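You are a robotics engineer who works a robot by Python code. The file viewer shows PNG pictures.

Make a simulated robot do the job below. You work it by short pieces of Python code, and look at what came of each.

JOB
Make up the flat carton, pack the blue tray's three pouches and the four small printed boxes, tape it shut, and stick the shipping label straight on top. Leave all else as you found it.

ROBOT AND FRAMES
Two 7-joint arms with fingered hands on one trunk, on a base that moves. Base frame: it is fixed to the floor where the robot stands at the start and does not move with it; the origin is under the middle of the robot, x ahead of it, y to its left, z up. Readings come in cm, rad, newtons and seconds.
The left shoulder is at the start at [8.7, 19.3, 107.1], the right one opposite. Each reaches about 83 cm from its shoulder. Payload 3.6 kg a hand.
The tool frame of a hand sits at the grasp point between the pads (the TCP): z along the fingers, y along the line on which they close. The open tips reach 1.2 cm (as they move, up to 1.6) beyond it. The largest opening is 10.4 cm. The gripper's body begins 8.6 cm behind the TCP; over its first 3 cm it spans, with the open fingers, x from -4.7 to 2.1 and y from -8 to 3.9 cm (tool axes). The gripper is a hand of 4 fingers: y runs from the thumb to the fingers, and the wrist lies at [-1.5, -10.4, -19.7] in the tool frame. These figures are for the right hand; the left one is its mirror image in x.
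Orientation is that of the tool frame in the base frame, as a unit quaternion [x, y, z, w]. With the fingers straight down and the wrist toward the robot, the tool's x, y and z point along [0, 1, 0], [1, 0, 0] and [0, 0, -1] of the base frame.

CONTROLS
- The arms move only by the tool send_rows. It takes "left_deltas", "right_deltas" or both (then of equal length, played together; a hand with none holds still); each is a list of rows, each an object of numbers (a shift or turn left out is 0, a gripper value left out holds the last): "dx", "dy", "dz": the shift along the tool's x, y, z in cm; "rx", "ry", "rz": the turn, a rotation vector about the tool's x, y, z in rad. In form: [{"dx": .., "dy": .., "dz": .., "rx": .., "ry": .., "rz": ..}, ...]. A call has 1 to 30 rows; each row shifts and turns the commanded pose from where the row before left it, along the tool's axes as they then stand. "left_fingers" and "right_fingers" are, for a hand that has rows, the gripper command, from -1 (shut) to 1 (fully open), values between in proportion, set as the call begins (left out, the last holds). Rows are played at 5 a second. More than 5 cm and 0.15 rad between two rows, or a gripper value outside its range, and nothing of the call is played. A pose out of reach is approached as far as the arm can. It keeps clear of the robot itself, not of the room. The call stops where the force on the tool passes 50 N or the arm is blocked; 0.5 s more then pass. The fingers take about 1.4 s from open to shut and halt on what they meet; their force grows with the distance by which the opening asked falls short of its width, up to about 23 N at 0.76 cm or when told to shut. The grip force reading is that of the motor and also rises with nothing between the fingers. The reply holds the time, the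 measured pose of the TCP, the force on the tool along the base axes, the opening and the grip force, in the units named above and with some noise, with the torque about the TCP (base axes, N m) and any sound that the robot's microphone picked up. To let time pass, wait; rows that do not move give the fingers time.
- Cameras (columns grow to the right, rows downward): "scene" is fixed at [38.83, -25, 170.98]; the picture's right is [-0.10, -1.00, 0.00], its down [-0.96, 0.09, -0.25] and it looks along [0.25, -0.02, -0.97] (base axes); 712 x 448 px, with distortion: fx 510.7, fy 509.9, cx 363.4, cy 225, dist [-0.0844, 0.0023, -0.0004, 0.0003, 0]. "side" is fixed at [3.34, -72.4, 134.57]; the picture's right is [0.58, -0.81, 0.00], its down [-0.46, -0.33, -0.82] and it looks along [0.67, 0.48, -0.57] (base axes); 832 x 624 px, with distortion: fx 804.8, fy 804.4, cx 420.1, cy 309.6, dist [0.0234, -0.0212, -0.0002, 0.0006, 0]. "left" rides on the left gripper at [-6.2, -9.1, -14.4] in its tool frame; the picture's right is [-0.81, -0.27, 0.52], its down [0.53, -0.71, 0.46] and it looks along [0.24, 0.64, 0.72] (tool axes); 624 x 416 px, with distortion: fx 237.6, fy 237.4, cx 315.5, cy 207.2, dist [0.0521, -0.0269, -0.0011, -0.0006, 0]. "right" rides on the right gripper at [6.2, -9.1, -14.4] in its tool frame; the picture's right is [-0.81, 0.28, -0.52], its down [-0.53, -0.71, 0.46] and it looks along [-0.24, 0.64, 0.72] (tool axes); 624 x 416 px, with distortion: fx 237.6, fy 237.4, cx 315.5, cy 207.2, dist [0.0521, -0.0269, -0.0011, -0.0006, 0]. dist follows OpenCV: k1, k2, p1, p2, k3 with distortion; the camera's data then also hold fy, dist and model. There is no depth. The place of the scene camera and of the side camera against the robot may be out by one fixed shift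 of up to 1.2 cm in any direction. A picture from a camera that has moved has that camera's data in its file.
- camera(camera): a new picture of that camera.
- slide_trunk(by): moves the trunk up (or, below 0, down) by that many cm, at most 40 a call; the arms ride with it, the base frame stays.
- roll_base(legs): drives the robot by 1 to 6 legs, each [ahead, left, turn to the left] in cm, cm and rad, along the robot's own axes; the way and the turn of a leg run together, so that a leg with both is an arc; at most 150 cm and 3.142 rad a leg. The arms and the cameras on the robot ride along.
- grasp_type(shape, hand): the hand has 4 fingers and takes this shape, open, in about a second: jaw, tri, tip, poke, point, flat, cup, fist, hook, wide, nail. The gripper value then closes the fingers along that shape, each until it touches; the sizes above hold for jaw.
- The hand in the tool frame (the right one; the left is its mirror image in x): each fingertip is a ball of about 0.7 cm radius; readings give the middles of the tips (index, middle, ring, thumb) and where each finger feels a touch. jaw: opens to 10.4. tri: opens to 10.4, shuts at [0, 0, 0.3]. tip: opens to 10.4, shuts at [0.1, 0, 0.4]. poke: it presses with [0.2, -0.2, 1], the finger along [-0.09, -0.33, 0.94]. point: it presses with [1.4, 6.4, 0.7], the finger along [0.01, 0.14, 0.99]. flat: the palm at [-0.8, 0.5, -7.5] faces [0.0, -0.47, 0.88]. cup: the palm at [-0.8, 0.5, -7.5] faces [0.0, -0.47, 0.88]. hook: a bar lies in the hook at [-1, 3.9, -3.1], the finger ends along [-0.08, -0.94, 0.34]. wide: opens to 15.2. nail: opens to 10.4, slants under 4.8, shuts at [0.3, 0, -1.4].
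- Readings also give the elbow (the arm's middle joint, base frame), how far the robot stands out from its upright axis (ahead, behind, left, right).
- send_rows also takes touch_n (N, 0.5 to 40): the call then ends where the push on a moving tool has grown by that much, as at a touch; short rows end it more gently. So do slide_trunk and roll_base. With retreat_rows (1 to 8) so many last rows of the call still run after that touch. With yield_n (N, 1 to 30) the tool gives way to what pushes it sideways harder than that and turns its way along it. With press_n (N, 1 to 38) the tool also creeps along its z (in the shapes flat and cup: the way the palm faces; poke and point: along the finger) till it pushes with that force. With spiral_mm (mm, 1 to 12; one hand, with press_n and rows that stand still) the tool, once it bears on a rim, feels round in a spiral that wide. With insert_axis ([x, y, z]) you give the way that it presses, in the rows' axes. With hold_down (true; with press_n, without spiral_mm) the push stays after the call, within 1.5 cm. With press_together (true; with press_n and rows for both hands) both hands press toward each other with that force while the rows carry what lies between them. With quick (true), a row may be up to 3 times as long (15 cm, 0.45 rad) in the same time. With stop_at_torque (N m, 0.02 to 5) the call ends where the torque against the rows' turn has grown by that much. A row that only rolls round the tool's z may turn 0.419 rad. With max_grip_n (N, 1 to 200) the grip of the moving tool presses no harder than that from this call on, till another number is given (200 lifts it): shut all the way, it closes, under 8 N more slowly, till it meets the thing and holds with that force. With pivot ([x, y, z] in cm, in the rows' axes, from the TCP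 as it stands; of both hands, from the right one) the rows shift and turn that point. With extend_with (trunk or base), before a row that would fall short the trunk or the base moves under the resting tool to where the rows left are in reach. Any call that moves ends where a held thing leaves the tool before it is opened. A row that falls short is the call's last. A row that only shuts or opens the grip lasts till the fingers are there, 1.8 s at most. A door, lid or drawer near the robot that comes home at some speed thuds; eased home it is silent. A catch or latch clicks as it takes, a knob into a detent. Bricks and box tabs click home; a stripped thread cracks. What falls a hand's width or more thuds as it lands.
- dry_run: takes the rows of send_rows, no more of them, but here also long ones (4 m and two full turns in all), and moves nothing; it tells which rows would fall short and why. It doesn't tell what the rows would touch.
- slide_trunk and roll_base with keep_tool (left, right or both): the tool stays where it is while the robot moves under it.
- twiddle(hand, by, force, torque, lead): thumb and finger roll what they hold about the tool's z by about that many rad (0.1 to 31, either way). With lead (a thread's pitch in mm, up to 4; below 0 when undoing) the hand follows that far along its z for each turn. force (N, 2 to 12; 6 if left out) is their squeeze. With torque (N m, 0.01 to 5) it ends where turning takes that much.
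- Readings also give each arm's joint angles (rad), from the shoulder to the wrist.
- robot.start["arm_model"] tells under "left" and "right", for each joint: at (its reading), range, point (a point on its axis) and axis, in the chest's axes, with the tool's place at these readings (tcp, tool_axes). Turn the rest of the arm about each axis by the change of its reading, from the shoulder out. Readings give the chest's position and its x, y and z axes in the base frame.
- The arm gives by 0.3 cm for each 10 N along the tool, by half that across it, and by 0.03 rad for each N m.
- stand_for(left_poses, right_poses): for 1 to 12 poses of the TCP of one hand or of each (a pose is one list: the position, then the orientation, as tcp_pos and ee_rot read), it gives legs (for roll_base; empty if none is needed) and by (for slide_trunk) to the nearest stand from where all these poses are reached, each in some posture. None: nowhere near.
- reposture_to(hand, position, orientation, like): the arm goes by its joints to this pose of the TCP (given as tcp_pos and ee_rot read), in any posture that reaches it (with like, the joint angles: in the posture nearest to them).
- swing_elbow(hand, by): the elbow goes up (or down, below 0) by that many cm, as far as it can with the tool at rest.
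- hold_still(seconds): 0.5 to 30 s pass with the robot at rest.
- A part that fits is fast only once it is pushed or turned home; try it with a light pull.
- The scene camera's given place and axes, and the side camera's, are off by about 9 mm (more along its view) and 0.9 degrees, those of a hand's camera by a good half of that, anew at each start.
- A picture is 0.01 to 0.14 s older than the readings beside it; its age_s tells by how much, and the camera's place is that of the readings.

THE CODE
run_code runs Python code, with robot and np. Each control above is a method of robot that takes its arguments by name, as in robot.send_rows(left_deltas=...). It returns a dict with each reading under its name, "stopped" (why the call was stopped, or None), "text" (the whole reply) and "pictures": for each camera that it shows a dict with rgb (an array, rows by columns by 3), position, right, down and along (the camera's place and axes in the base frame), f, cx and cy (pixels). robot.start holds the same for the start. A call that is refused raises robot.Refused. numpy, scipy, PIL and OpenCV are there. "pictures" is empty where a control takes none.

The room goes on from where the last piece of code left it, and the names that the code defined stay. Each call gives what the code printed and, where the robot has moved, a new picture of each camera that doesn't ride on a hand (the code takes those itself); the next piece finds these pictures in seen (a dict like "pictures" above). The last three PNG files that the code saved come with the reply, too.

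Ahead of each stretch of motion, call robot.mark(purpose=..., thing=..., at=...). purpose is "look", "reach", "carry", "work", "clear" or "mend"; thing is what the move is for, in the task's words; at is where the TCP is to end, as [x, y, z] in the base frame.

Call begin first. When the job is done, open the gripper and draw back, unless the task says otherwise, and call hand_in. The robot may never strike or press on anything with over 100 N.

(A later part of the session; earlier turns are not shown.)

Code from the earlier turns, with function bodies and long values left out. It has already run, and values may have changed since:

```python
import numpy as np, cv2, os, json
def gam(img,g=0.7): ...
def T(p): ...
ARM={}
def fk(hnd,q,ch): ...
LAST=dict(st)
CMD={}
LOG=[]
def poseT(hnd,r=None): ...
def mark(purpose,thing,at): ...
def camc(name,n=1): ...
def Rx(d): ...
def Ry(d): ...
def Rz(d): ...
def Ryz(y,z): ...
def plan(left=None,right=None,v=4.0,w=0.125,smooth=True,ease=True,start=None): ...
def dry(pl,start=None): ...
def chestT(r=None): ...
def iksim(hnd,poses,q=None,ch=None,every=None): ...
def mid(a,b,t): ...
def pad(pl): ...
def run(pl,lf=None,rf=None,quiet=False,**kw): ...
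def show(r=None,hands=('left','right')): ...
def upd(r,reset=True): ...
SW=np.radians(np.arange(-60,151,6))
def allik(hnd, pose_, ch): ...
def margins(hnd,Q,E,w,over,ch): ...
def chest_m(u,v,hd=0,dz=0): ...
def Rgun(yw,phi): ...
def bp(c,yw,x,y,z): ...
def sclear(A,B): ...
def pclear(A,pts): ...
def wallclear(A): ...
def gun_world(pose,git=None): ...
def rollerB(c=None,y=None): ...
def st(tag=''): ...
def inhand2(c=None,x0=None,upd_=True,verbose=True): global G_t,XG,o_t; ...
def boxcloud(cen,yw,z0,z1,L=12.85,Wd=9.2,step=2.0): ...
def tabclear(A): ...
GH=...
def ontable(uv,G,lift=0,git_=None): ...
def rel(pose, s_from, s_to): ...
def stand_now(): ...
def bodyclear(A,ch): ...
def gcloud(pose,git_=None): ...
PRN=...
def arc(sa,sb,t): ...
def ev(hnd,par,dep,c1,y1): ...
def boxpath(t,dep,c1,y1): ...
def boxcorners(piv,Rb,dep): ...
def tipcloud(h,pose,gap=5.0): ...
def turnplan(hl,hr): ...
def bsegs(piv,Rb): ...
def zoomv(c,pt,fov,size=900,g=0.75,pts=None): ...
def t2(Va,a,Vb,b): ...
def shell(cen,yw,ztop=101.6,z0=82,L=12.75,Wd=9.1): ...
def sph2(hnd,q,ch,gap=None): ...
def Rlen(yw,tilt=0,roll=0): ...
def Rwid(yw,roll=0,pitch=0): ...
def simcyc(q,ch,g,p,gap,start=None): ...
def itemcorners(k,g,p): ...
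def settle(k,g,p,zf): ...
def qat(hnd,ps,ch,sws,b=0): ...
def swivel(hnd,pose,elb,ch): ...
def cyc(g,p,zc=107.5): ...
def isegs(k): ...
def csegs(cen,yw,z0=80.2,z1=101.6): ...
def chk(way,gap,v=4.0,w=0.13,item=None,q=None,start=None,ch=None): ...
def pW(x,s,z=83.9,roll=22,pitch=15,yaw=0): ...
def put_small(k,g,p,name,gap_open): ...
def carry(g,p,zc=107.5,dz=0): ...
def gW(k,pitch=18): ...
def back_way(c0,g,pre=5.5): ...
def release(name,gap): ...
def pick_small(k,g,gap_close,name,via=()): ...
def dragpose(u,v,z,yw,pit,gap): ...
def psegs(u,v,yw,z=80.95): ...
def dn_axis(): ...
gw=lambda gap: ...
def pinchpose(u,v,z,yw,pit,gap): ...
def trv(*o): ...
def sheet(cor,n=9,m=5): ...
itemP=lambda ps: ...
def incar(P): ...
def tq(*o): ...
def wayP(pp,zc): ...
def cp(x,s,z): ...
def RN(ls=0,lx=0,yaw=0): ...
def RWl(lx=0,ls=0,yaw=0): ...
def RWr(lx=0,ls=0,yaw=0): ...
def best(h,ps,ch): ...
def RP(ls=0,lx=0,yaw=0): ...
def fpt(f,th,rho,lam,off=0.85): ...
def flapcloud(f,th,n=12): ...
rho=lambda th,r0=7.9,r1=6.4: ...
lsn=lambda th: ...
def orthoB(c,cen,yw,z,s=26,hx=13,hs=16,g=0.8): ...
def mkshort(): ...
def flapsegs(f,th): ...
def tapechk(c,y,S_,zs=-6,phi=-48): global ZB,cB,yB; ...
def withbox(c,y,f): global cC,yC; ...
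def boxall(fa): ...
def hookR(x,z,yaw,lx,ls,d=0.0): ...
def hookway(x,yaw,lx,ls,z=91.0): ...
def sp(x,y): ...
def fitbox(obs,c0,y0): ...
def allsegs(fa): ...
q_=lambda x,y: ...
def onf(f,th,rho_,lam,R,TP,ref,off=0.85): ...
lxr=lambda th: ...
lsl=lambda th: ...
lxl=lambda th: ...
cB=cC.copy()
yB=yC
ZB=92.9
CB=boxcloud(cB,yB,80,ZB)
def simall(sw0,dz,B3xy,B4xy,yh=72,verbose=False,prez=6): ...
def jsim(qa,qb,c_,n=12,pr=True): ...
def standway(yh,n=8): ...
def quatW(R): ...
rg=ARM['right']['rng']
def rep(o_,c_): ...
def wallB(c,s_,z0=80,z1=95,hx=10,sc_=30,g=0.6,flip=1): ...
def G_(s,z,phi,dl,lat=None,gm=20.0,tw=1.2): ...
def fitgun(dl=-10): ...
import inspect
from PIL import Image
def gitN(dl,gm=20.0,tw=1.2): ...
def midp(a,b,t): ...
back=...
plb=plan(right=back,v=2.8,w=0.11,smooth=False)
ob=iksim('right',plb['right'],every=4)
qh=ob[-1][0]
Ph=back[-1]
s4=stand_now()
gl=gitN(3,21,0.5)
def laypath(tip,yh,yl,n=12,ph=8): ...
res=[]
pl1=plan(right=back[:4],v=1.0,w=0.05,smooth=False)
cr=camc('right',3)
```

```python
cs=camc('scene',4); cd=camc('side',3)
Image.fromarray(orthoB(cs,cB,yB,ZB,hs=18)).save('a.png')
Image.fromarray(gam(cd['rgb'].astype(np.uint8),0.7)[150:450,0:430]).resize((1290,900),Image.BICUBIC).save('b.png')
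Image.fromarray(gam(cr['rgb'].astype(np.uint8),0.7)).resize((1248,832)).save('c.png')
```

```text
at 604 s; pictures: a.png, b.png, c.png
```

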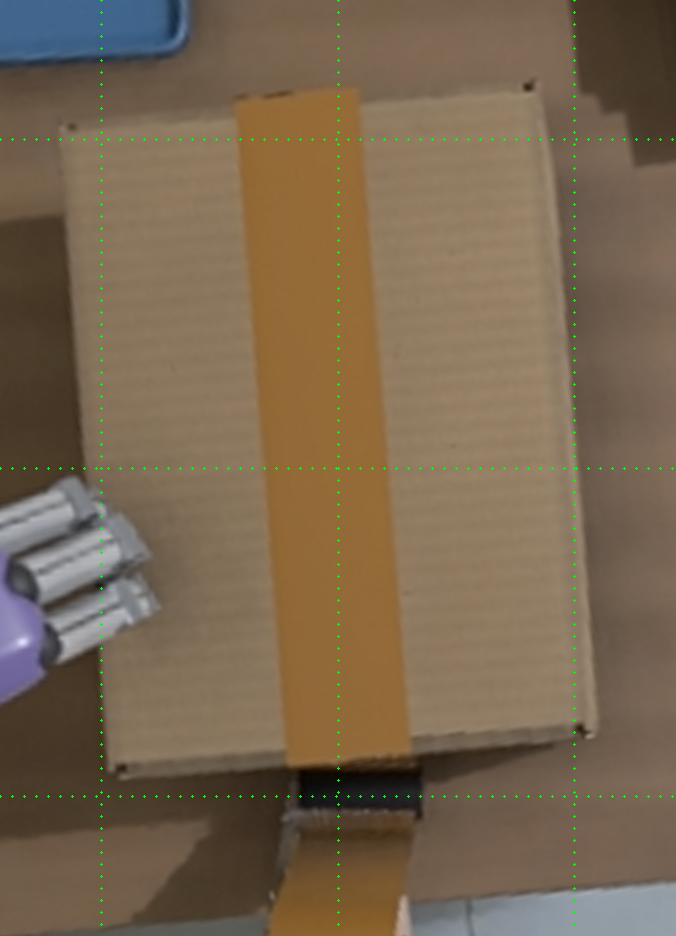

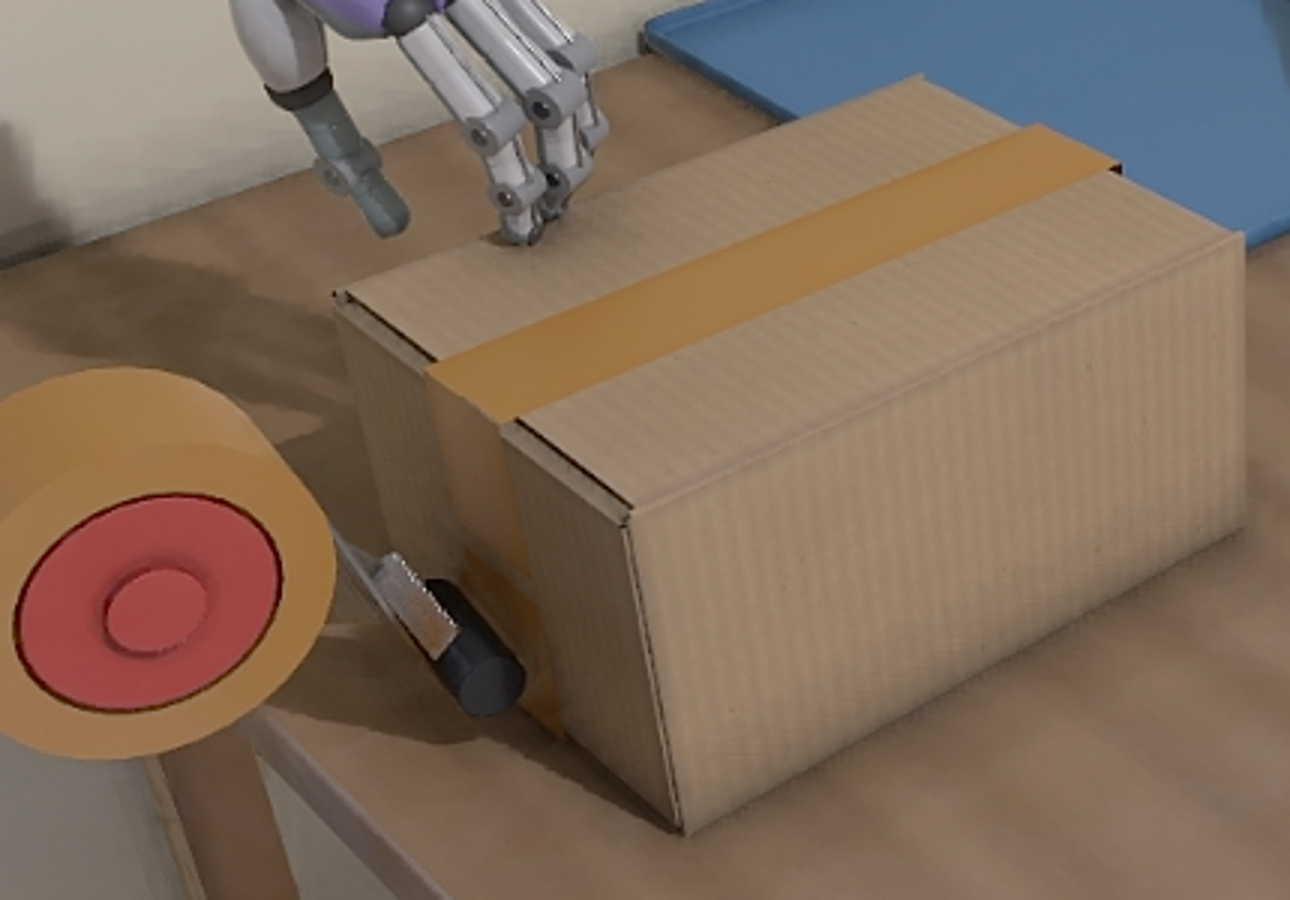

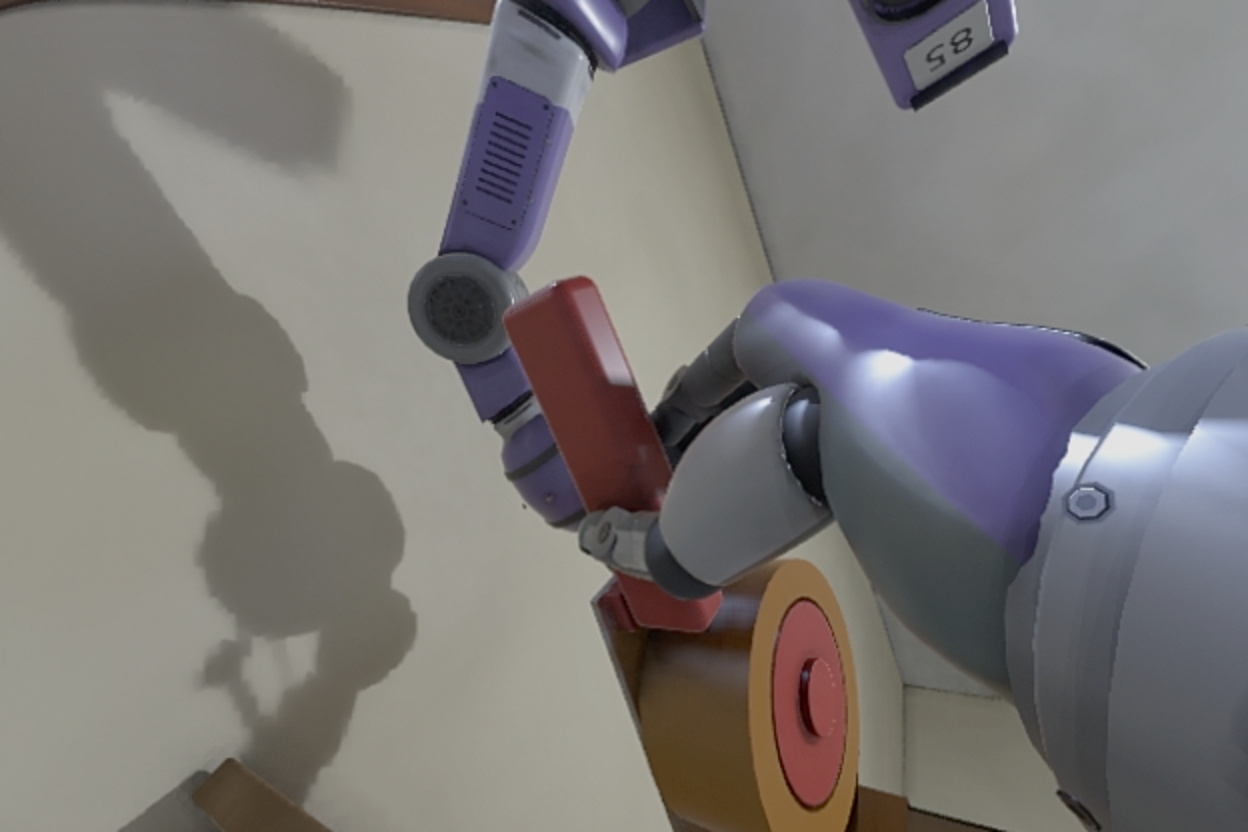

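```python
cB=cC=bp(cB,yB,0.58,-1.42,0)[:2]; yB=yC=yB+4.4; print(cB,yB); CB=boxcloud(cB,yB,80,93.0)
Image.fromarray(orthoB(cs,cB,yB,ZB,hs=16)).save('a.png'); rollerB()
def Rlab(yaw,pitch,roll=0):  # flipped right hand: thumb on top, z ahead
    return Rz(yaw)@Ry(pitch)@Rx(roll)@Ryz([0,0,-1],[1,0,0])
pickL=(np.array([68.9,-30.4,87.2]),Rlab(0,3))
placeL=(cp(-4.6,4.2,96.2),Rlab(yB-90,17))
pickS=(np.array([68.9,-33.2,87.2]),Rlab(75,5)); placeS=(cp(-7.4,4.6,95),Rlab(yB-90,0)@np.eye(3))
print(pickL[1])
for ub in(-8,-4,0,4):
  for vb in(-12,-6,0):
    for hd in(10,20,30):
        s5=(ub,vb,hd,s4[3]); c5=chest_m(*s5); lp=laypath((70.2,22.9),90,-1.8,4)
        ml=np.min([best('right',p,c5)[0] for p in lp],0)
        print(s5[:3],'lay',ml.round(2),'pick',*[x.round(2) for x in best('right',pickL,c5)],'place',*[x.round(2) for x in best('right',placeL,c5)])
```

```text
[55.48 -7.25] 87.9
roller x,s,z [ 0.97 14.58 -9.81] phi 77.9 axis yaw -5.2 tilt -1.8
[[ 0.   -0.05  1.  ]
 [-1.    0.    0.  ]
 [ 0.   -1.   -0.05]]
(-8, -12, 10) lay [-10.62 -10.62] pick [0.93 0.23] [ 96. 126.] place [0.7  0.54] [108. 120.]
(-8, -12, 20) lay [-7.28 -7.28] pick [1.16 0.06] [ 90. 108.] place [0.65 0.49] [114. 120.]
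(-8, -12, 30) lay [-3.93 -3.93] pick [ 1.16 -0.02] [90. 90.] place [0.64 0.44] [114. 120.]
(-8, -6, 10) lay [-7.97 -7.97] pick [0.98 0.27] [96. 96.] place [0.71 0.47] [108. 120.]
(-8, -6, 20) lay [-4.67 -4.67] pick [1.13 0.13] [96. 78.] place [0.72 0.42] [108. 120.]
(-8, -6, 30) lay [-1.47 -1.47] pick [1.16 0.09] [96. 60.] place [0.69 0.36] [108. 114.]
(-8, 0, 10) lay [-5.92 -5.92] pick [0.84 0.53] [102.  96.] place [0.79 0.43] [102. 114.]
(-8, 0, 20) lay [-2.66 -2.66] pick [1.01 0.33] [102.  72.] place [0.77 0.37] [102. 114.]
(-8, 0, 30) lay [0.37 0.37] pick [1.16 0.29] [102.  60.] place [0.71 0.32] [102. 126.]
(-4, -12, 10) lay [-7.39 -7.39] pick [1.06 0.03] [ 90. 114.] place [0.64 0.49] [114. 120.]
(-4, -12, 20) lay [-4.07 -4.07] pick [ 1.16 -0.06] [ 84. 102.] place [0.6  0.45] [114. 120.]
(-4, -12, 30) lay [-0.74 -0.74] pick [ 1.16 -0.11] [84. 78.] place [0.56 0.4 ] [114. 120.]
(-4, -6, 10) lay [-4.48 -4.48] pick [1.13 0.06] [90. 78.] place [0.67 0.44] [108. 120.]
(-4, -6, 20) lay [-1.18 -1.18] pick [1.16 0.01] [90. 66.] place [0.62 0.39] [108. 120.]
(-4, -6, 30) lay [0.58 0.37] pick [1.16 0.01] [90. 48.] place [0.56 0.32] [108. 120.]
(-4, 0, 10) lay [-2.31 -2.31] pick [1.01 0.22] [96. 66.] place [0.72 0.37] [102. 114.]
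(-4, 0, 20) lay [0.54 0.38] pick [1.16 0.18] [96. 54.] place [0.66 0.31] [102. 114.]
(-4, 0, 30) lay [0.8  0.36] pick [1.16 0.2 ] [96. 48.] place [0.44 0.25] [ 72. 126.]
(0, -12, 10) lay [-4.38 -4.38] pick [ 1.15 -0.08] [ 84. 114.] place [0.57 0.46] [114. 120.]
(0, -12, 20) lay [-1.18 -1.18] pick [ 1.16 -0.15] [84. 96.] place [0.51 0.42] [120. 120.]
(0, -12, 30) lay [0.36 0.23] pick [ 1.16 -0.18] [84. 54.] place [0.48 0.37] [120. 120.]
(0, -6, 10) lay [-1.05 -1.05] pick [ 1.16 -0.04] [90. 66.] place [0.58 0.39] [108. 120.]
(0, -6, 20) lay [0.35 0.24] pick [ 1.16 -0.06] [84. 48.] place [0.54 0.34] [114. 120.]
(0, -6, 30) lay [0.62 0.35] pick [ 1.16 -0.03] [84. 30.] place [0.31 0.28] [ 84. 120.]
(0, 0, 10) lay [0.34 0.27] pick [1.15 0.11] [90. 54.] place [0.62 0.32] [102. 120.]
(0, 0, 20) lay [0.59 0.32] pick [1.16 0.11] [90. 42.] place [0.39 0.24] [ 72. 114.]
(0, 0, 30) lay [0.82 0.34] pick [1.16 0.16] [90. 30.] place [0.18 0.18] [ 18. 126.]
(4, -12, 10) lay [-1.77 -1.77] pick [ 1.15 -0.16] [ 84. 114.] place [0.53 0.44] [120. 126.]
(4, -12, 20) lay [0.1  0.09] pick [ 1.13 -0.23] [96. 90.] place [0.46 0.41] [120. 126.]
(4, -12, 30) lay [0.41 0.31] pick [ 1.12 -0.22] [90.  6.] place [0.33 0.33] [114. 120.]
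(4, -6, 10) lay [0.14 0.13] pick [ 1.16 -0.11] [84. 48.] place [0.53 0.35] [114. 120.]
(4, -6, 20) lay [0.4 0.3] pick [ 1.16 -0.09] [84. 24.] place [0.31 0.3 ] [ 96. 120.]
(4, -6, 30) lay [0.63 0.37] pick [ 1.16 -0.04] [90. 12.] place [0.09 0.09] [12. 96.]
(4, 0, 10) lay [0.39 0.29] pick [1.16 0.06] [90. 36.] place [0.36 0.26] [ 78. 120.]
(4, 0, 20) lay [0.61 0.35] pick [1.16 0.08] [90. 24.] place [0.14 0.14] [ 12. 108.]
(4, 0, 30) lay [0.83 0.25] pick [1.12 0.14] [108.  24.] place [-0.06 -0.06] [ 6. 78.]
at 604 s; pictures: a.png
```

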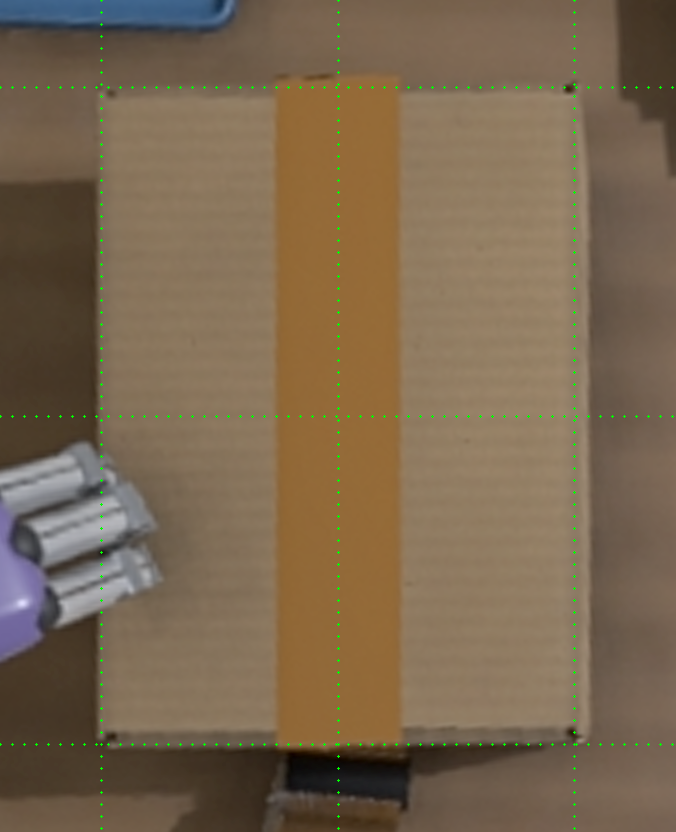

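```python
ch=chestT(); s4=stand_now(); qL=np.array(LAST['left_joint angles']); qR=np.array(LAST['right_joint angles'])
GX=-0.35; LAT=0.6
lift=[G_(15.6,-8.0,72,27,gm=20.5,tw=2),G_(17,-4,57,25,gm=21,tw=2),G_(17.8,1,39,19,gm=21.5,tw=1.5),G_(16,5.2,20,11,gm=22,tw=1),G_(13,7.5,9,6,gm=22,tw=1)]
plR=plan(right=lift,v=3.2,w=0.11); oR=iksim('right',plR['right'],every=4); rep(oR,ch)
for dd in(-10,0,10,20):
    dl=np.interp(np.arange(len(oR)),[0,len(oR)*0.3,len(oR)-1],[27,25,6])+dd*np.minimum(1,np.arange(len(oR))/3)
    C=[gcloud(p,gitN(d,21,1.5)) for p,d in zip(plR['right'],dl)]
    print(dd,'carton %.1f table %.1f'%(min(pclear(c,CB) for c in C),min(tabclear(c) for c in C)))
s5=(-2,-3,25,s4[3]); c5=chest_m(*s5)
for q in([0.0,0.25,-0.3,1.9,1.3,-0.6,-0.8],[-0.2,0.2,-0.3,1.9,1.5,-0.7,-0.8],[-0.1,0.3,-0.5,1.8,1.5,-0.8,-0.9],[0.1,0.3,-0.6,1.7,1.6,-0.9,-0.9]):
    p,R,pts,_=fk('left',q,ch); S4=sph2('left',q,ch,5); S5=sph2('left',q,c5,5)
    print(q,'B4 tcp',p.round(0),'z',R[:,2],'y',R[:,1],'elb',pts[3].round(0),'B5 tcp',fk('left',q,c5)[0].round(0),'wall %.1f tab %.1f %.1f body %.1f'%(wallclear(S5),tabclear(S4),tabclear(S5),bodyclear(S4,ch)))
```

```text
r 0 [ 0.9   0.52 -1.86  1.46 -2.33 -1.39  2.62] err 0.0 elb [ 15. -44. 101.] wr [ 16. -24.  81.]
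r 4 [ 1.01  0.78 -1.78  2.07 -1.97 -1.04  2.63] err 0.0 elb [ 16. -51. 107.] wr [ 15. -25.  95.]
r 8 [ 1.15  0.88 -1.56  2.43 -1.16 -0.85  2.45] err 0.0 elb [ 18. -53. 111.] wr [ 17. -24. 109.]
r 12 [ 1.52  0.91 -1.43  2.4  -0.24 -0.79  2.43] err 0.0 elb [ 22. -53. 118.] wr [ 23. -24. 120.]
r 15 [ 1.77  0.89 -1.46  2.18  0.25 -0.65  2.41] err 0.0 elb [ 23. -53. 123.] wr [ 30. -25. 125.]
  err 0.0 m 0.05 j4 dq 0.24 body 5.9 tab 15.3 board 55.2 prn 43.1 [ 1.   0.8 -1.7  2.2 -1.8 -1.   2.6] [ 1.8  0.9 -1.5  2.2  0.3 -0.6  2.4]
-10 carton 0.9 table 2.2
0 carton 1.0 table 2.2
10 carton 1.0 table 2.2
20 carton 1.0 table 1.1
[0.0, 0.25, -0.3, 1.9, 1.3, -0.6, -0.8] B4 tcp [ 26. -12.  83.] z [ 0.25 -0.63 -0.73] y [ 0.8  -0.29  0.53] elb [-15.  10.  96.] B5 tcp [31. 10. 84.] wall 11.0 tab 6.5 4.5 body 5.8
[-0.2, 0.2, -0.3, 1.9, 1.5, -0.7, -0.8] B4 tcp [ 16. -17.  82.] z [ 0.05 -0.82 -0.57] y [ 0.9  -0.21  0.38] elb [-20.   8.  98.] B5 tcp [23.  3. 83.] wall 15.2 tab 14.7 9.0 body 2.4
[-0.1, 0.3, -0.5, 1.8, 1.5, -0.8, -0.9] B4 tcp [ 10. -21.  79.] z [-0.21 -0.76 -0.62] y [ 0.77 -0.52  0.37] elb [-18.  11.  97.] B5 tcp [18. -3. 79.] wall 14.0 tab 19.8 12.6 body 3.5
[0.1, 0.3, -0.6, 1.7, 1.6, -0.9, -0.9] B4 tcp [ 12. -23.  81.] z [-0.31 -0.76 -0.58] y [ 0.67 -0.6   0.43] elb [-12.  12.  96.] B5 tcp [21. -4. 81.] wall 11.6 tab 17.3 9.7 body 6.2
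at 604 s; pictures: none, as the robot has not moved
```

```python
lp=laypath((70.2,22.9),95,-1.8,8); P0=rel(lift[-1],s4,s5)
way=[midp(P0,(lp[0][0]+[0,0,8],lp[0][1]),t) for t in(0.3,0.65,1)]+lp
o5=iksim('right',way,oR[-1][0],c5,every=2); SR5=[sph2('right',k[0],c5,1.3) for k in o5]; print('carton',min(pclear(A,CB) for A in SR5))
SR4=[sph2('right',k[0],ch,1.3) for k in oR]
for q in([0.0,0.15,0.0,1.9,1.3,-0.5,-0.8],[0.1,0.15,0.0,1.9,1.4,-0.7,-0.8],[0.0,0.1,0.1,2.0,1.5,-0.6,-0.9],[-0.1,0.15,0.1,2.0,1.4,-0.6,-0.9],[0.15,0.2,-0.1,1.9,1.5,-0.8,-0.9]):
    p,R,pts,_=fk('left',q,ch); S4=sph2('left',q,ch,5); S5=sph2('left',q,c5,5)
    print(q,'B4 tcp',p.round(0),'z',R[:,2],'y',R[:,1],'elb',pts[3].round(0),'B5 tcp',fk('left',q,c5)[0].round(0),'wall %.1f tab %.1f %.1f body %.1f'%(wallclear(S5),tabclear(S4),tabclear(S5),bodyclear(S4,ch)),'R5 %.1f'%min(sclear(A,S5) for A in SR5),'R4',[round(sclear(A,S4)) for A in SR4[::3]])
```

```text
r 0 [ 1.69  0.86 -1.48  1.92  0.22 -0.45  2.41] err 0.0 elb [ 39. -29. 122.] wr [ 45.  -1. 122.]
r 2 [ 1.68  0.53 -1.6   0.95  0.27  0.08  2.42] err 0.0 elb [ 41. -19. 120.] wr [ 61.   1. 115.]
r 4 [ 1.55  0.39 -1.55  0.79  0.11  0.19  2.25] err 0.0 elb [ 40. -15. 117.] wr [ 60.   3. 109.]
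r 6 [ 1.7   0.32 -1.85  0.9  -0.04  0.13  2.21] err 0.0 elb [ 40. -13. 120.] wr [ 56.   9. 110.]
r 8 [ 1.82  0.18 -2.18  1.01 -0.15  0.05  2.17] err 0.0 elb [ 39.  -9. 123.] wr [ 51.  14. 109.]
r 10 [ 1.88 -0.03 -2.53  1.07 -0.18 -0.05  2.09] err 0.0 elb [ 37.  -3. 124.] wr [ 46.  16. 104.]
r 11 [ 1.87 -0.12 -2.57  1.09  0.12 -0.1   1.71] err 6.9 elb [ 36.  -1. 123.] wr [ 42.  18. 103.]
carton 8.909996242420938
[0.0, 0.15, 0.0, 1.9, 1.3, -0.5, -0.8] B4 tcp [33.  1. 86.] z [ 0.55 -0.47 -0.69] y [0.79 0.03 0.61] elb [-14.   8.  96.] B5 tcp [34. 25. 87.] wall 5.1 tab 6.0 6.0 body 3.6 R5 4.1 R4 [4, 8, 15, 21, 26, 27]
[0.1, 0.15, 0.0, 1.9, 1.4, -0.7, -0.8] B4 tcp [34. -2. 90.] z [ 0.47 -0.62 -0.63] y [ 0.77 -0.07  0.64] elb [-11.   9.  95.] B5 tcp [35. 22. 91.] wall 3.7 tab 8.3 8.6 body 4.4 R5 -0.3 R4 [5, 6, 12, 17, 21, 25]
[0.0, 0.1, 0.1, 2.0, 1.5, -0.6, -0.9] B4 tcp [33.  2. 93.] z [ 0.63 -0.54 -0.56] y [0.7  0.08 0.71] elb [-14.   7.  95.] B5 tcp [34. 25. 94.] wall 3.8 tab 11.0 11.7 body 2.4 R5 2.5 R4 [7, 8, 13, 16, 21, 24]
[-0.1, 0.15, 0.1, 2.0, 1.4, -0.6, -0.9] B4 tcp [30.  3. 88.] z [ 0.55 -0.47 -0.69] y [ 0.78 -0.02  0.63] elb [-17.   8.  96.] B5 tcp [30. 25. 88.] wall 4.1 tab 8.5 9.7 body 3.5 R5 5.6 R4 [8, 11, 15, 21, 26, 27]
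[0.15, 0.2, -0.1, 1.9, 1.5, -0.8, -0.9] B4 tcp [32. -7. 92.] z [ 0.36 -0.7  -0.62] y [ 0.69 -0.25  0.68] elb [-10.  10.  95.] B5 tcp [35. 16. 93.] wall 4.8 tab 10.2 9.9 body 6.1 R5 -2.8 R4 [3, 5, 9, 14, 19, 23]
at 604 s; pictures: none, as the robot has not moved
```

```python
CMD['left']=poseT('left')
qrest=np.array([-0.2,0.2,0.0,1.95,1.4,-0.65,-0.9]); Lrest=fk('left',qrest,ch)[:2]; p0,R0=poseT('left')
wl=[(p0+[-1,1.5,3.5],R0),(np.array([39,8,97.]),mid(R0,Lrest[1],0.4)),Lrest]
plL=plan(left=wl,v=3.2,w=0.11); nw=6
pl=pad({'right':plR['right'],'left':[CMD['left']]*nw+plL['left']}); print(len(pl['left']),Lrest[0])
oL=iksim('left',pl['left'],every=4); oR=iksim('right',pl['right'])
SL=[sph2('left',k[0],ch,5) for k in oL]; SR=[sph2('right',k[0],ch,1.3) for k in oR]
dl=np.interp(np.arange(len(oR)),[0,5,15],[27,25,6])
print('hh',[round(sclear(a,b)) for a,b in zip(SL,SR)]); print('gun',[round(pclear(a,gcloud(p,gitN(d,21,1.5))[:,:3])) for a,p,d in zip(SL,pl['right'],dl)])
print('carton',[round(pclear(a,CB),1) for a in SL]); print('wall %.1f tab %.1f body %.1f'%(min(map(wallclear,SL)),min(map(tabclear,SL)),min(bodyclear(a,ch) for a in SL)))
r=dry(pl)
```

```text
21 [23.03 -2.12 81.38]
l 0 [ 1.29  0.56 -0.94  1.14  1.69 -1.05 -1.1 ] err 0.0 elb [ 15.  22. 112.] wr [ 43.  17. 111.]
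l 4 [ 1.29  0.56 -0.94  1.14  1.69 -1.05 -1.1 ] err 0.0 elb [ 15.  22. 112.] wr [ 43.  17. 111.]
l 8 [ 1.25  0.71 -0.89  1.34  1.73 -1.02 -0.95] err 0.0 elb [ 12.  26. 112.] wr [ 40.  20. 113.]
l 12 [ 0.82  1.09 -0.76  1.85  1.81 -0.56 -0.63] err 0.0 elb [ -1.  32. 112.] wr [ 26.  22. 109.]
l 16 [ 0.35  1.07 -0.7   2.02  1.33 -0.11 -0.19] err 0.0 elb [ -8.  31. 109.] wr [15. 17. 99.]
l 20 [ 0.01  0.81 -0.61  1.95  1.06  0.04 -0.14] err 0.0 elb [-14.  25. 103.] wr [ 8. 11. 91.]
hh [23, 22, 21, 20, 19, 18, 18, 18, 18, 18, 18, 18, 19, 21, 24, 26, 27, 27, 27, 27, 27]
gun [12, 12, 11, 11, 10, 10, 9, 9, 9, 9, 9, 8, 8, 9, 10, 12, 13, 15, 17, 20, 21]
carton [np.float64(0.2), np.float64(0.2), np.float64(0.2), np.float64(0.2), np.float64(0.2), np.float64(0.2), np.float64(1.7), np.float64(3.7), np.float64(3.9), np.float64(4.3), np.float64(4.8), np.float64(5.7), np.float64(6.1), np.float64(6.1), np.float64(6.7), np.float64(8.0), np.float64(9.5), np.float64(11.2), np.float64(13.0), np.float64(14.6), np.float64(15.3)]
wall 0.0 tab 7.5 body 13.7
every row is in reach
at 604 s; pictures: scene, side
```

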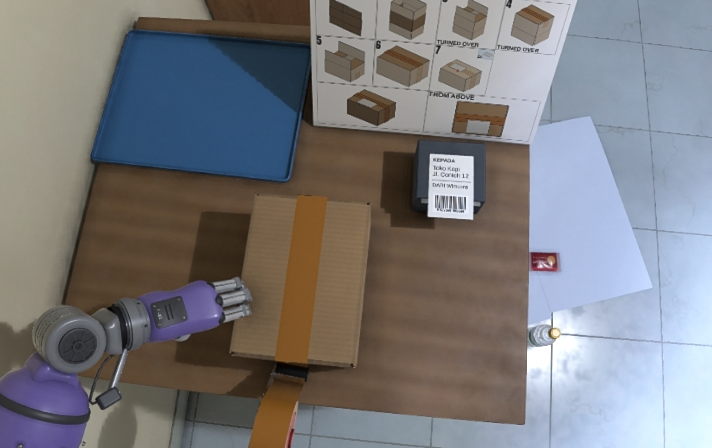

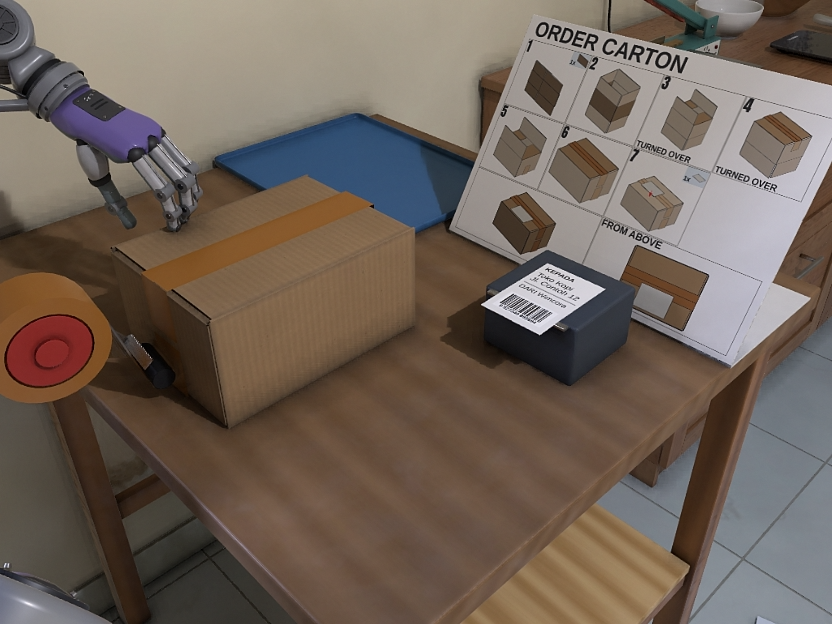

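```python
rng_=np.random.default_rng(0); out=[]
import time; t0=time.time()
while time.time()-t0<100:
    e=np.array([rng_.uniform(16,32),rng_.uniform(-24,-4),rng_.uniform(76,96)]); m_=np.array([rng_.uniform(30,40),rng_.uniform(-6,8),rng_.uniform(95,100)])
    Re=Rz(rng_.uniform(-25,45))@Ry(rng_.uniform(-45,10))@Rx(rng_.uniform(-40,15))@R0
    wl=[(p0+[-1.5,0.5,3.5],R0),(m_,mid(R0,Re,rng_.uniform(0.2,0.7))),(e,Re)]
    pp=plan(left=wl,v=6,w=0.25,ease=False)['left']; o=iksim('left',pp)
    if max(k[1] for k in o)>0.2: continue
    SL=[sph2('left',k[0],ch,5) for k in o]; q=o[-1][0]; S5=sph2('left',q,c5,5); rl=ARM['left']['rng']
    sc=dict(wall=min(map(wallclear,SL)),wall5=wallclear(S5),tab=min(min(map(tabclear,SL)),tabclear(S5)),body=bodyclear(SL[-1],ch),R5=min(sclear(A,S5) for A in SR5),car=min(pclear(a,CB) for a in SL[1:])+3,m=15*np.minimum(q-rl[:,0],rl[:,1]-q).min())
    out.append((min(sc.values()),sc,wl,q))
out.sort(key=lambda x:-x[0]); print(len(out))
for x in out[:8]: print(round(x[0],1),{k:round(float(v),1) for k,v in x[1].items()},x[2][1][0].round(0),x[2][2][0].round(0),x[2][2][1][:,2],x[3])
```

```text
971
5.6 {'wall': 5.6, 'wall5': 7.1, 'tab': 8.9, 'body': 10.1, 'R5': 11.6, 'car': 5.8, 'm': 11.5} [33. -5. 98.] [ 20. -23.  88.] [ 0.35 -0.82 -0.46] [ 0.31  0.38 -0.75  1.72  2.1  -0.86 -2.24]
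4.8 {'wall': 5.7, 'wall5': 8.0, 'tab': 5.4, 'body': 10.1, 'R5': 6.7, 'car': 4.8, 'm': 10.8} [38. -4. 95.] [ 28. -17.  88.] [ 0.53 -0.69 -0.5 ] [ 0.25  0.35 -0.55  1.68  2.14 -0.71 -2.15]
4.7 {'wall': 4.7, 'wall5': 13.4, 'tab': 8.5, 'body': 5.2, 'R5': 19.0, 'car': 6.7, 'm': 6.3} [40. -4. 99.] [ 18. -15.  77.] [ 0.59 -0.59 -0.55] [-0.07  0.26 -0.41  1.54  2.22 -0.84 -2.58]
4.6 {'wall': 4.6, 'wall5': 11.7, 'tab': 6.8, 'body': 4.9, 'R5': 10.6, 'car': 6.6, 'm': 11.2} [38. -5. 98.] [ 24. -10.  82.] [ 0.82 -0.21 -0.52] [-0.1   0.38 -0.54  1.77 -0.1   0.39 -0.25]
4.3 {'wall': 5.0, 'wall5': 4.3, 'tab': 8.7, 'body': 9.5, 'R5': 13.7, 'car': 5.3, 'm': 9.7} [38. -2. 96.] [ 19. -18.  84.] [ 0.21 -0.7  -0.68] [ 0.17  0.56 -0.74  1.87  2.   -0.47 -1.59]
4.2 {'wall': 4.2, 'wall5': 5.7, 'tab': 10.6, 'body': 4.6, 'R5': 6.1, 'car': 5.6, 'm': 5.8} [39. -3. 96.] [ 31. -19.  91.] [ 0.69  0.14 -0.71] [ 0.59  0.33 -1.17  2.13 -0.37 -1.02  0.  ]
4.2 {'wall': 4.2, 'wall5': 4.8, 'tab': 6.2, 'body': 9.2, 'R5': 6.5, 'car': 6.1, 'm': 8.2} [37. -4. 97.] [ 31. -21.  88.] [ 0.29 -0.42 -0.86] [ 0.51  0.38 -0.93  1.97  0.24 -0.6   0.32]
4.0 {'wall': 5.7, 'wall5': 4.0, 'tab': 12.8, 'body': 5.0, 'R5': 4.4, 'car': 6.5, 'm': 4.7} [40. -5. 98.] [ 28. -22.  94.] [ 0.37 -0.03 -0.93] [ 0.82  0.29 -1.28  2.2  -0.09 -1.32  0.54]
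at 604 s; pictures: none, as the robot has not moved
```

```python
Q,E,w,ov=allik('left',poseT('left'),ch); mg=margins('left',Q,E,w,ov,ch)
for i in range(len(SW)):
    if 20<np.degrees(SW[i])<100 and i%2==0:
        wl=[(p0+[-1,1.5,3.5],R0),(np.array([39,6,97.]),mid(R0,Lrest[1],0.4)),Lrest]
        o=iksim('left',plan(left=wl,v=4,w=0.15)['left'],Q[i,0]); SL=[sph2('left',k[0],ch,5) for k in o]; S5=sph2('left',o[-1][0],c5,5)
        print(round(np.degrees(SW[i])),Q[i,0],E[i].round(0),mg[i,0].round(2),'| wall %.1f wall5 %.1f body %.1f R5 %.1f'%(min(map(wallclear,SL)),wallclear(S5),bodyclear(SL[-1],ch),min(sclear(A,S5) for A in SR5)),o[-1][0],o[-1][2].round(0))
print([ (i,l['clock'],[x for x in l['text'].split('\n') if 'elbow' in x and not x.startswith(('left_','right_'))]) for i,l in enumerate(LOG) if any('elbow' in x and not x.startswith(('left_','right_')) for x in l.get('text','').split('\n'))])
```

```text
24 [ 1.1   0.33 -0.38  1.14  1.24 -1.35 -1.14] [ 15.  17. 106.] 0.66 | wall 10.8 wall5 7.2 body 3.8 R5 10.4 [-0.2   0.17  0.02  1.95  1.39 -0.68 -0.91] [-20.   8.  98.]
36 [ 1.15  0.43 -0.58  1.14  1.41 -1.24 -1.11] [ 15.  19. 108.] 0.77 | wall 6.6 wall5 5.9 body 11.3 R5 10.4 [-0.15  0.52 -0.27  1.95  1.55 -0.3  -0.83] [-19.  18. 100.]
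48 [ 1.23  0.51 -0.79  1.14  1.58 -1.12 -1.1 ] [ 15.  21. 110.] 0.89 | wall 2.1 wall5 -0.5 body 13.7 R5 10.4 [ 0.02  0.81 -0.61  1.95  1.1   0.04 -0.17] [-14.  25. 103.]
60 [ 1.33  0.58 -1.02  1.14  1.76 -1.01 -1.11] [ 15.  23. 112.] 0.86 | wall -0.4 wall5 -0.1 body 13.7 R5 10.4 [ 0.    0.8  -0.59  1.95  0.85  0.03  0.07] [-15.  25. 103.]
72 [ 1.45  0.62 -1.27  1.14  1.95 -0.89 -1.15] [ 16.  24. 115.] 0.78 | wall -1.2 wall5 -10.1 body 13.7 R5 10.4 [ 0.87  1.04 -1.74  1.95  1.73  0.63 -0.44] [ -1.  31. 110.]
84 [ 1.58  0.64 -1.53  1.14  2.18 -0.79 -1.22] [ 16.  24. 118.] 0.68 | wall -1.4 wall5 -4.9 body 13.7 R5 10.4 [ 0.24  0.95 -0.94  1.95  1.57  0.26 -0.51] [-10.  28. 106.]
96 [ 1.72  0.63 -1.79  1.14  2.44 -0.7  -1.34] [ 17.  24. 121.] 0.43 | wall -1.5 wall5 1.2 body 13.7 R5 10.4 [-0.03  0.75 -0.53  1.95  2.12 -0.04 -1.24] [-15.  24. 103.]
[]
at 604 s; pictures: none, as the robot has not moved
```

```python
La=(p0+[-1,1.5,3.5],R0)
plL=plan(left=[La],v=1.2); pl=pad({'right':plR['right'],'left':[CMD['left']]*10+plL['left']})
r=dry(pl)
if 'every row is in reach' in r['text']:
    mark('carry','tape gun: lift it off the carton',lift[-1][0])
    r=run(pl); st()
    cr=camc('right',3); g=inhand2(c=cr,x0=np.r_[-0.4,0,0.4,np.radians([1,21,7])]); rollerB()
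```

```text
every row is in reach
  off left [-0.28  0.   -0.66] 0.024
t 607.6 
R p [ 42.66  -5.7  121.82] y [ 0.96 -0.03  0.28] z [ 0.14  0.92 -0.37] F [ 0.3  0.3 -3. ] M [-0.05  0.1   0.02] gap 1.35 22.9 elb [ 24. -52. 124.] q [ 1.77  0.88 -1.46  2.19  0.23 -0.66  2.42] touch [[0.76, 1.07, 0.41], [-0.89, 0.65, 0.3], [-2.7, 0.5, -0.05], [-0.37, -1.46, 0.25]]
L p [47.62  5.3  96.28] y [ 0.38 -0.91  0.18] z [ 0.14 -0.14 -0.98] F [ 0.2 -0.2 -0.1] M [-0.06 -0.06  0.  ] gap 4.97 0.0 elb [ 14.  24. 113.] q [ 1.32  0.63 -0.93  1.24  1.69 -1.1  -1.03] touch 
  > heard: snap
  > stops so far: 1, the hardest at 56 N
 t 607.6 FR(x,s,z) [ 0.35 -0.24 -3.  ] M about gz -10 FL [-0.2 -0.2 -0.1] touch [[0.76, 1.07, 0.41], [-0.89, 0.65, 0.3], [-2.7, 0.5, -0.05], [-0.37, -1.46, 0.25]] ['heard: snap']
in hand: shift [-1.   -0.34  0.33] turn xyz [ 7.  24.4 10.7] med 0.035 n 51 59 roller in tool [-18.97  -7.85   7.88]
roller x,s,z [ 1.06 14.64  7.  ] phi 4.2 axis yaw 5.0 tilt -1.3
at 608 s; pictures: scene, side
```

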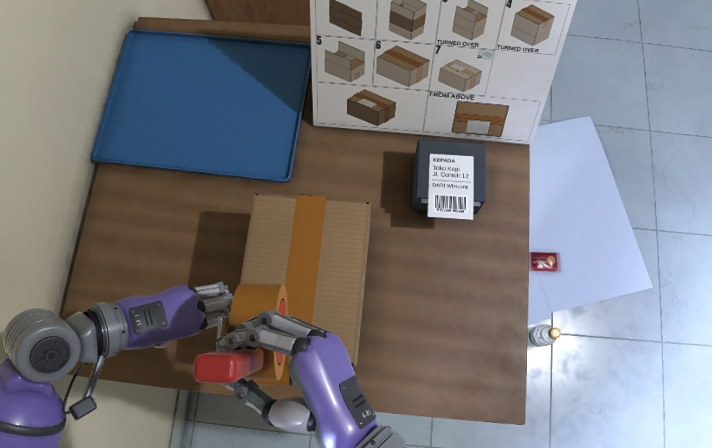

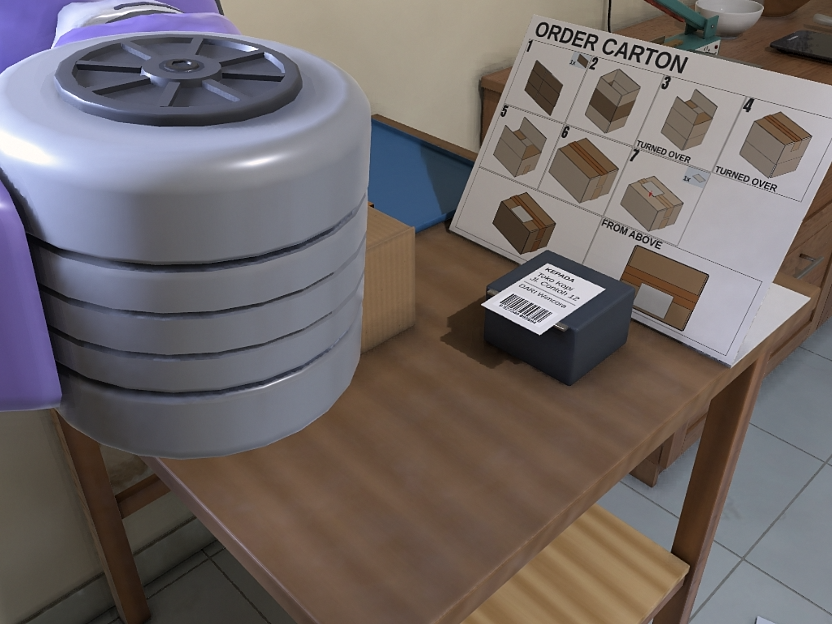

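```python
mark('clear','left hand: draw back from the carton',Lrest[0])
r=robot.swing_elbow(hand='left',by=-7); upd(r); show(r)
p0,R0=poseT('left'); ch=chestT()
wl=[(np.array([39,6.5,96.5]),mid(R0,Lrest[1],0.35)),Lrest]
pl=plan(left=wl,v=4,w=0.13); oL=iksim('left',pl['left'],every=3); SL=[sph2('left',k[0],ch,5) for k in oL]
o,G=gun_world(poseT('right')); SR=sph2('right',LAST['right_joint angles'],ch,1.3)
print('gun',[round(pclear(a,gcloud(poseT('right'))[:,:3]),1) for a in SL]); print('carton',[round(pclear(a,CB),1) for a in SL]); print('wall %.1f tab %.1f body %.1f hh %.1f'%(min(map(wallclear,SL)),min(map(tabclear,SL)),min(bodyclear(a,ch) for a in SL),min(sclear(a,SR) for a in SL)))
r=dry(pl)
```

```text
t 608.8 
L p [47.7   5.18 96.26] y [ 0.38 -0.91  0.18] z [ 0.14 -0.14 -0.98] F [-0.1 -0.3 -0.1] M [-0.05 -0.02  0.04] gap 4.97 0.1 elb [ 14.  17. 106.] q [ 1.09  0.35 -0.3   1.24  1.2  -1.47 -1.08] touch 
R p [ 42.76  -5.8  121.83] y [ 0.96 -0.03  0.28] z [ 0.14  0.92 -0.37] F [ 0.6 -0.6 -4.1] M [-0.    0.08  0.03] gap 1.3 23.3 elb [ 24. -53. 123.] q [ 1.77  0.88 -1.46  2.18  0.23 -0.66  2.42] touch [[0.69, 1.02, 0.34], [-0.87, 0.72, 0.34], [-2.58, 0.38, -0.21], [-0.16, -1.51, 0.3]]
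  > stops so far: 1, the hardest at 56 N
l 0 [ 1.04  0.37 -0.27  1.31  1.22 -1.46 -1.02] err 0.0 elb [ 13.  18. 106.] wr [ 41.  19. 113.]
l 3 [ 0.6   0.45 -0.02  1.8   1.27 -1.33 -0.68] err 0.0 elb [  2.  20. 100.] wr [ 29.  21. 110.]
l 6 [ 0.15  0.3   0.11  2.02  1.21 -1.07 -0.63] err 0.0 elb [-10.  14.  96.] wr [ 18.  18. 102.]
l 9 [-0.17  0.09  0.1   1.97  1.31 -0.82 -0.89] err 0.0 elb [-19.   6.  97.] wr [ 9. 12. 92.]
l 10 [-0.2   0.06  0.1   1.95  1.35 -0.79 -0.95] err 0.0 elb [-20.   5.  97.] wr [ 8. 11. 91.]
gun [np.float64(6.5), np.float64(6.4), np.float64(6.2), np.float64(6.3), np.float64(6.7), np.float64(7.7), np.float64(9.4), np.float64(11.7), np.float64(14.6), np.float64(17.7), np.float64(19.0)]
carton [np.float64(3.1), np.float64(3.5), np.float64(3.8), np.float64(4.9), np.float64(4.8), np.float64(5.7), np.float64(7.7), np.float64(9.9), np.float64(12.2), np.float64(14.4), np.float64(15.3)]
wall 11.1 tab 7.4 body 0.8 hh 17.2
every row is in reach
at 609 s; pictures: scene, side
```

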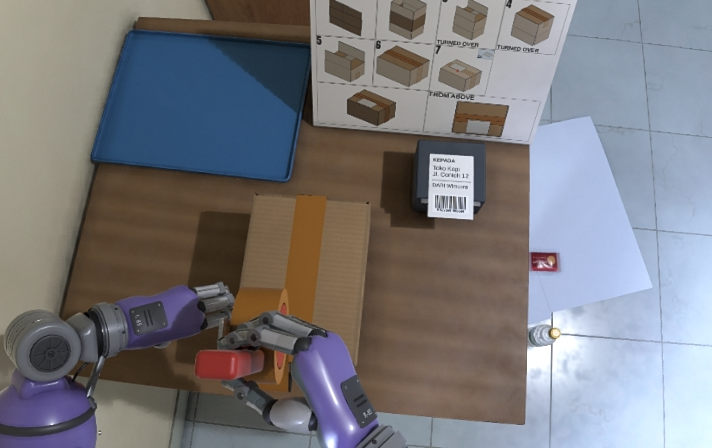

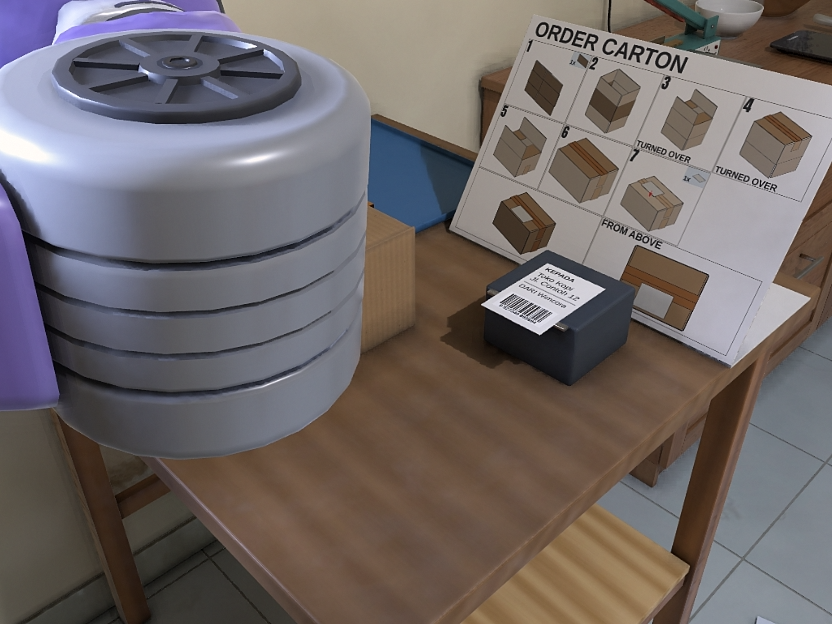

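```python
Lrest=(np.array([25,-2,85.]),Lrest[1]); wl=[(np.array([39,6.5,96.5]),mid(R0,Lrest[1],0.35)),Lrest]
pl=plan(left=wl,v=4,w=0.13); mark('clear','left hand: draw back from the carton',Lrest[0]); r=run(pl)
s4=stand_now(); qR=np.array(LAST['right_joint angles']); qL=np.array(LAST['left_joint angles']); Ph=poseT('right')
gl=gitN(5,23,3)
for s5 in[(-2,-3,25),(0,-4,25),(0,-4,30),(2,-6,30),(0,0,20),(-2,0,25),(-2,-2,30),(4,-6,25)]:
    s5=(*s5,s4[3]); c5=chest_m(*s5); P0=rel(Ph,s4,s5); S5=sph2('left',qL,c5,5)
    for yh in(90,110):
        lp=laypath((70.2,22.9),yh,-1.8,8); way=[(lp[0][0]+[-3,0,6],lp[0][1])]+lp
        pp=plan(right=way,start={'right':P0},v=3,w=0.1)['right']; o=iksim('right',pp,qR,c5); S=[sph2('right',k[0],c5,1.3) for k in o]; Q=np.array([k[0] for k in o])
        print(s5[:3],yh,'err %.1f m %.2f dq %.2f car %.1f left %.1f wallL %.1f tabL %.1f'%(max(k[1] for k in o),np.minimum(Q-rg[:,0],rg[:,1]-Q).min(),np.abs(np.diff(Q,axis=0)).max(),min(pclear(A,CB) for A in S),min(sclear(A,S5) for A in S),wallclear(S5),tabclear(S5)),Q[-1])
```

```text
t 611.9 
L p [24.95 -1.76 85.  ] y [ 0.87 -0.13  0.48] z [ 0.34 -0.55 -0.76] F [-0.5 -0.2 -0.2] M [-0.03 -0.01 -0.04] gap 4.97 0.0 elb [-19.  10.  98.] q [-0.16  0.23 -0.    2.05  1.26 -0.67 -0.69] touch 
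  > stops so far: 1, the hardest at 56 N
(-2, -3, 25) 90 err 0.1 m 0.00 dq 0.16 car 8.7 left 8.0 wallL 6.3 tabL 8.2 [ 1.82 -0.05 -2.57  1.11  0.05 -0.14  1.61]
(-2, -3, 25) 110 err 2.1 m 0.00 dq 0.50 car 10.0 left 8.0 wallL 6.3 tabL 8.2 [ 1.82 -0.04 -2.56  1.11  0.07 -0.14  1.57]
(0, -4, 25) 90 err 0.0 m 0.03 dq 0.16 car 9.1 left 6.1 wallL 7.3 tabL 6.9 [ 1.82 -0.05 -2.52  1.15  0.25 -0.2   1.39]
(0, -4, 25) 110 err 0.7 m 0.00 dq 0.28 car 9.3 left 6.1 wallL 7.3 tabL 6.9 [ 1.83 -0.07 -2.55  1.15  0.18 -0.2   1.49]
(0, -4, 30) 90 err 0.0 m 0.12 dq 0.17 car 8.8 left 8.5 wallL 6.6 tabL 8.4 [ 1.8   0.11 -2.42  1.25  0.31 -0.28  1.22]
(0, -4, 30) 110 err 0.0 m 0.04 dq 0.25 car 9.0 left 8.5 wallL 6.6 tabL 8.4 [ 1.83  0.08 -2.48  1.25  0.21 -0.27  1.38]
(2, -6, 30) 90 err 0.0 m 0.15 dq 0.18 car 9.1 left 6.4 wallL 8.5 tabL 7.1 [ 1.78  0.07 -2.37  1.24  0.41 -0.33  1.11]
(2, -6, 30) 110 err 0.0 m 0.06 dq 0.21 car 8.9 left 6.4 wallL 8.5 tabL 7.1 [ 1.81  0.03 -2.45  1.24  0.33 -0.31  1.28]
(0, 0, 20) 90 err 0.0 m 0.05 dq 0.15 car 8.7 left 5.0 wallL 4.2 tabL 6.0 [ 1.83 -0.05 -2.51  1.22  0.1  -0.21  1.47]
(0, 0, 20) 110 err 180.0 m 0.00 dq 2.25 car 8.3 left -3.4 wallL 4.2 tabL 6.0 [ 2.1  -0.4   0.28  0.23  0.6   1.96 -1.32]
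(-2, 0, 25) 90 err 0.0 m 0.05 dq 0.15 car 8.8 left 9.0 wallL 3.3 tabL 8.2 [ 1.83  0.07 -2.5   1.24  0.05 -0.2   1.49]
(-2, 0, 25) 110 err 1.2 m 0.05 dq 0.30 car 9.6 left 9.0 wallL 3.3 tabL 8.2 [ 1.84  0.07 -2.51  1.24  0.05 -0.2   1.5 ]
(-2, -2, 30) 90 err 0.0 m 0.08 dq 0.16 car 8.7 left 10.9 wallL 4.6 tabL 9.9 [ 1.82  0.15 -2.46  1.26  0.17 -0.24  1.36]
(-2, -2, 30) 110 err 182.2 m 0.00 dq 2.30 car 8.9 left -4.9 wallL 4.6 tabL 9.9 [ 1.98 -0.4   0.48  0.23  0.82  1.97 -0.65]
(4, -6, 25) 90 err 0.0 m 0.15 dq 0.19 car 9.1 left 2.0 wallL 9.1 tabL 5.7 [ 1.77 -0.05 -2.37  1.21  0.46 -0.34  1.07]
(4, -6, 25) 110 err 0.0 m 0.05 dq 0.24 car 9.0 left 2.0 wallL 9.1 tabL 5.7 [ 1.8  -0.08 -2.44  1.21  0.39 -0.32  1.21]
at 612 s; pictures: scene, side
```

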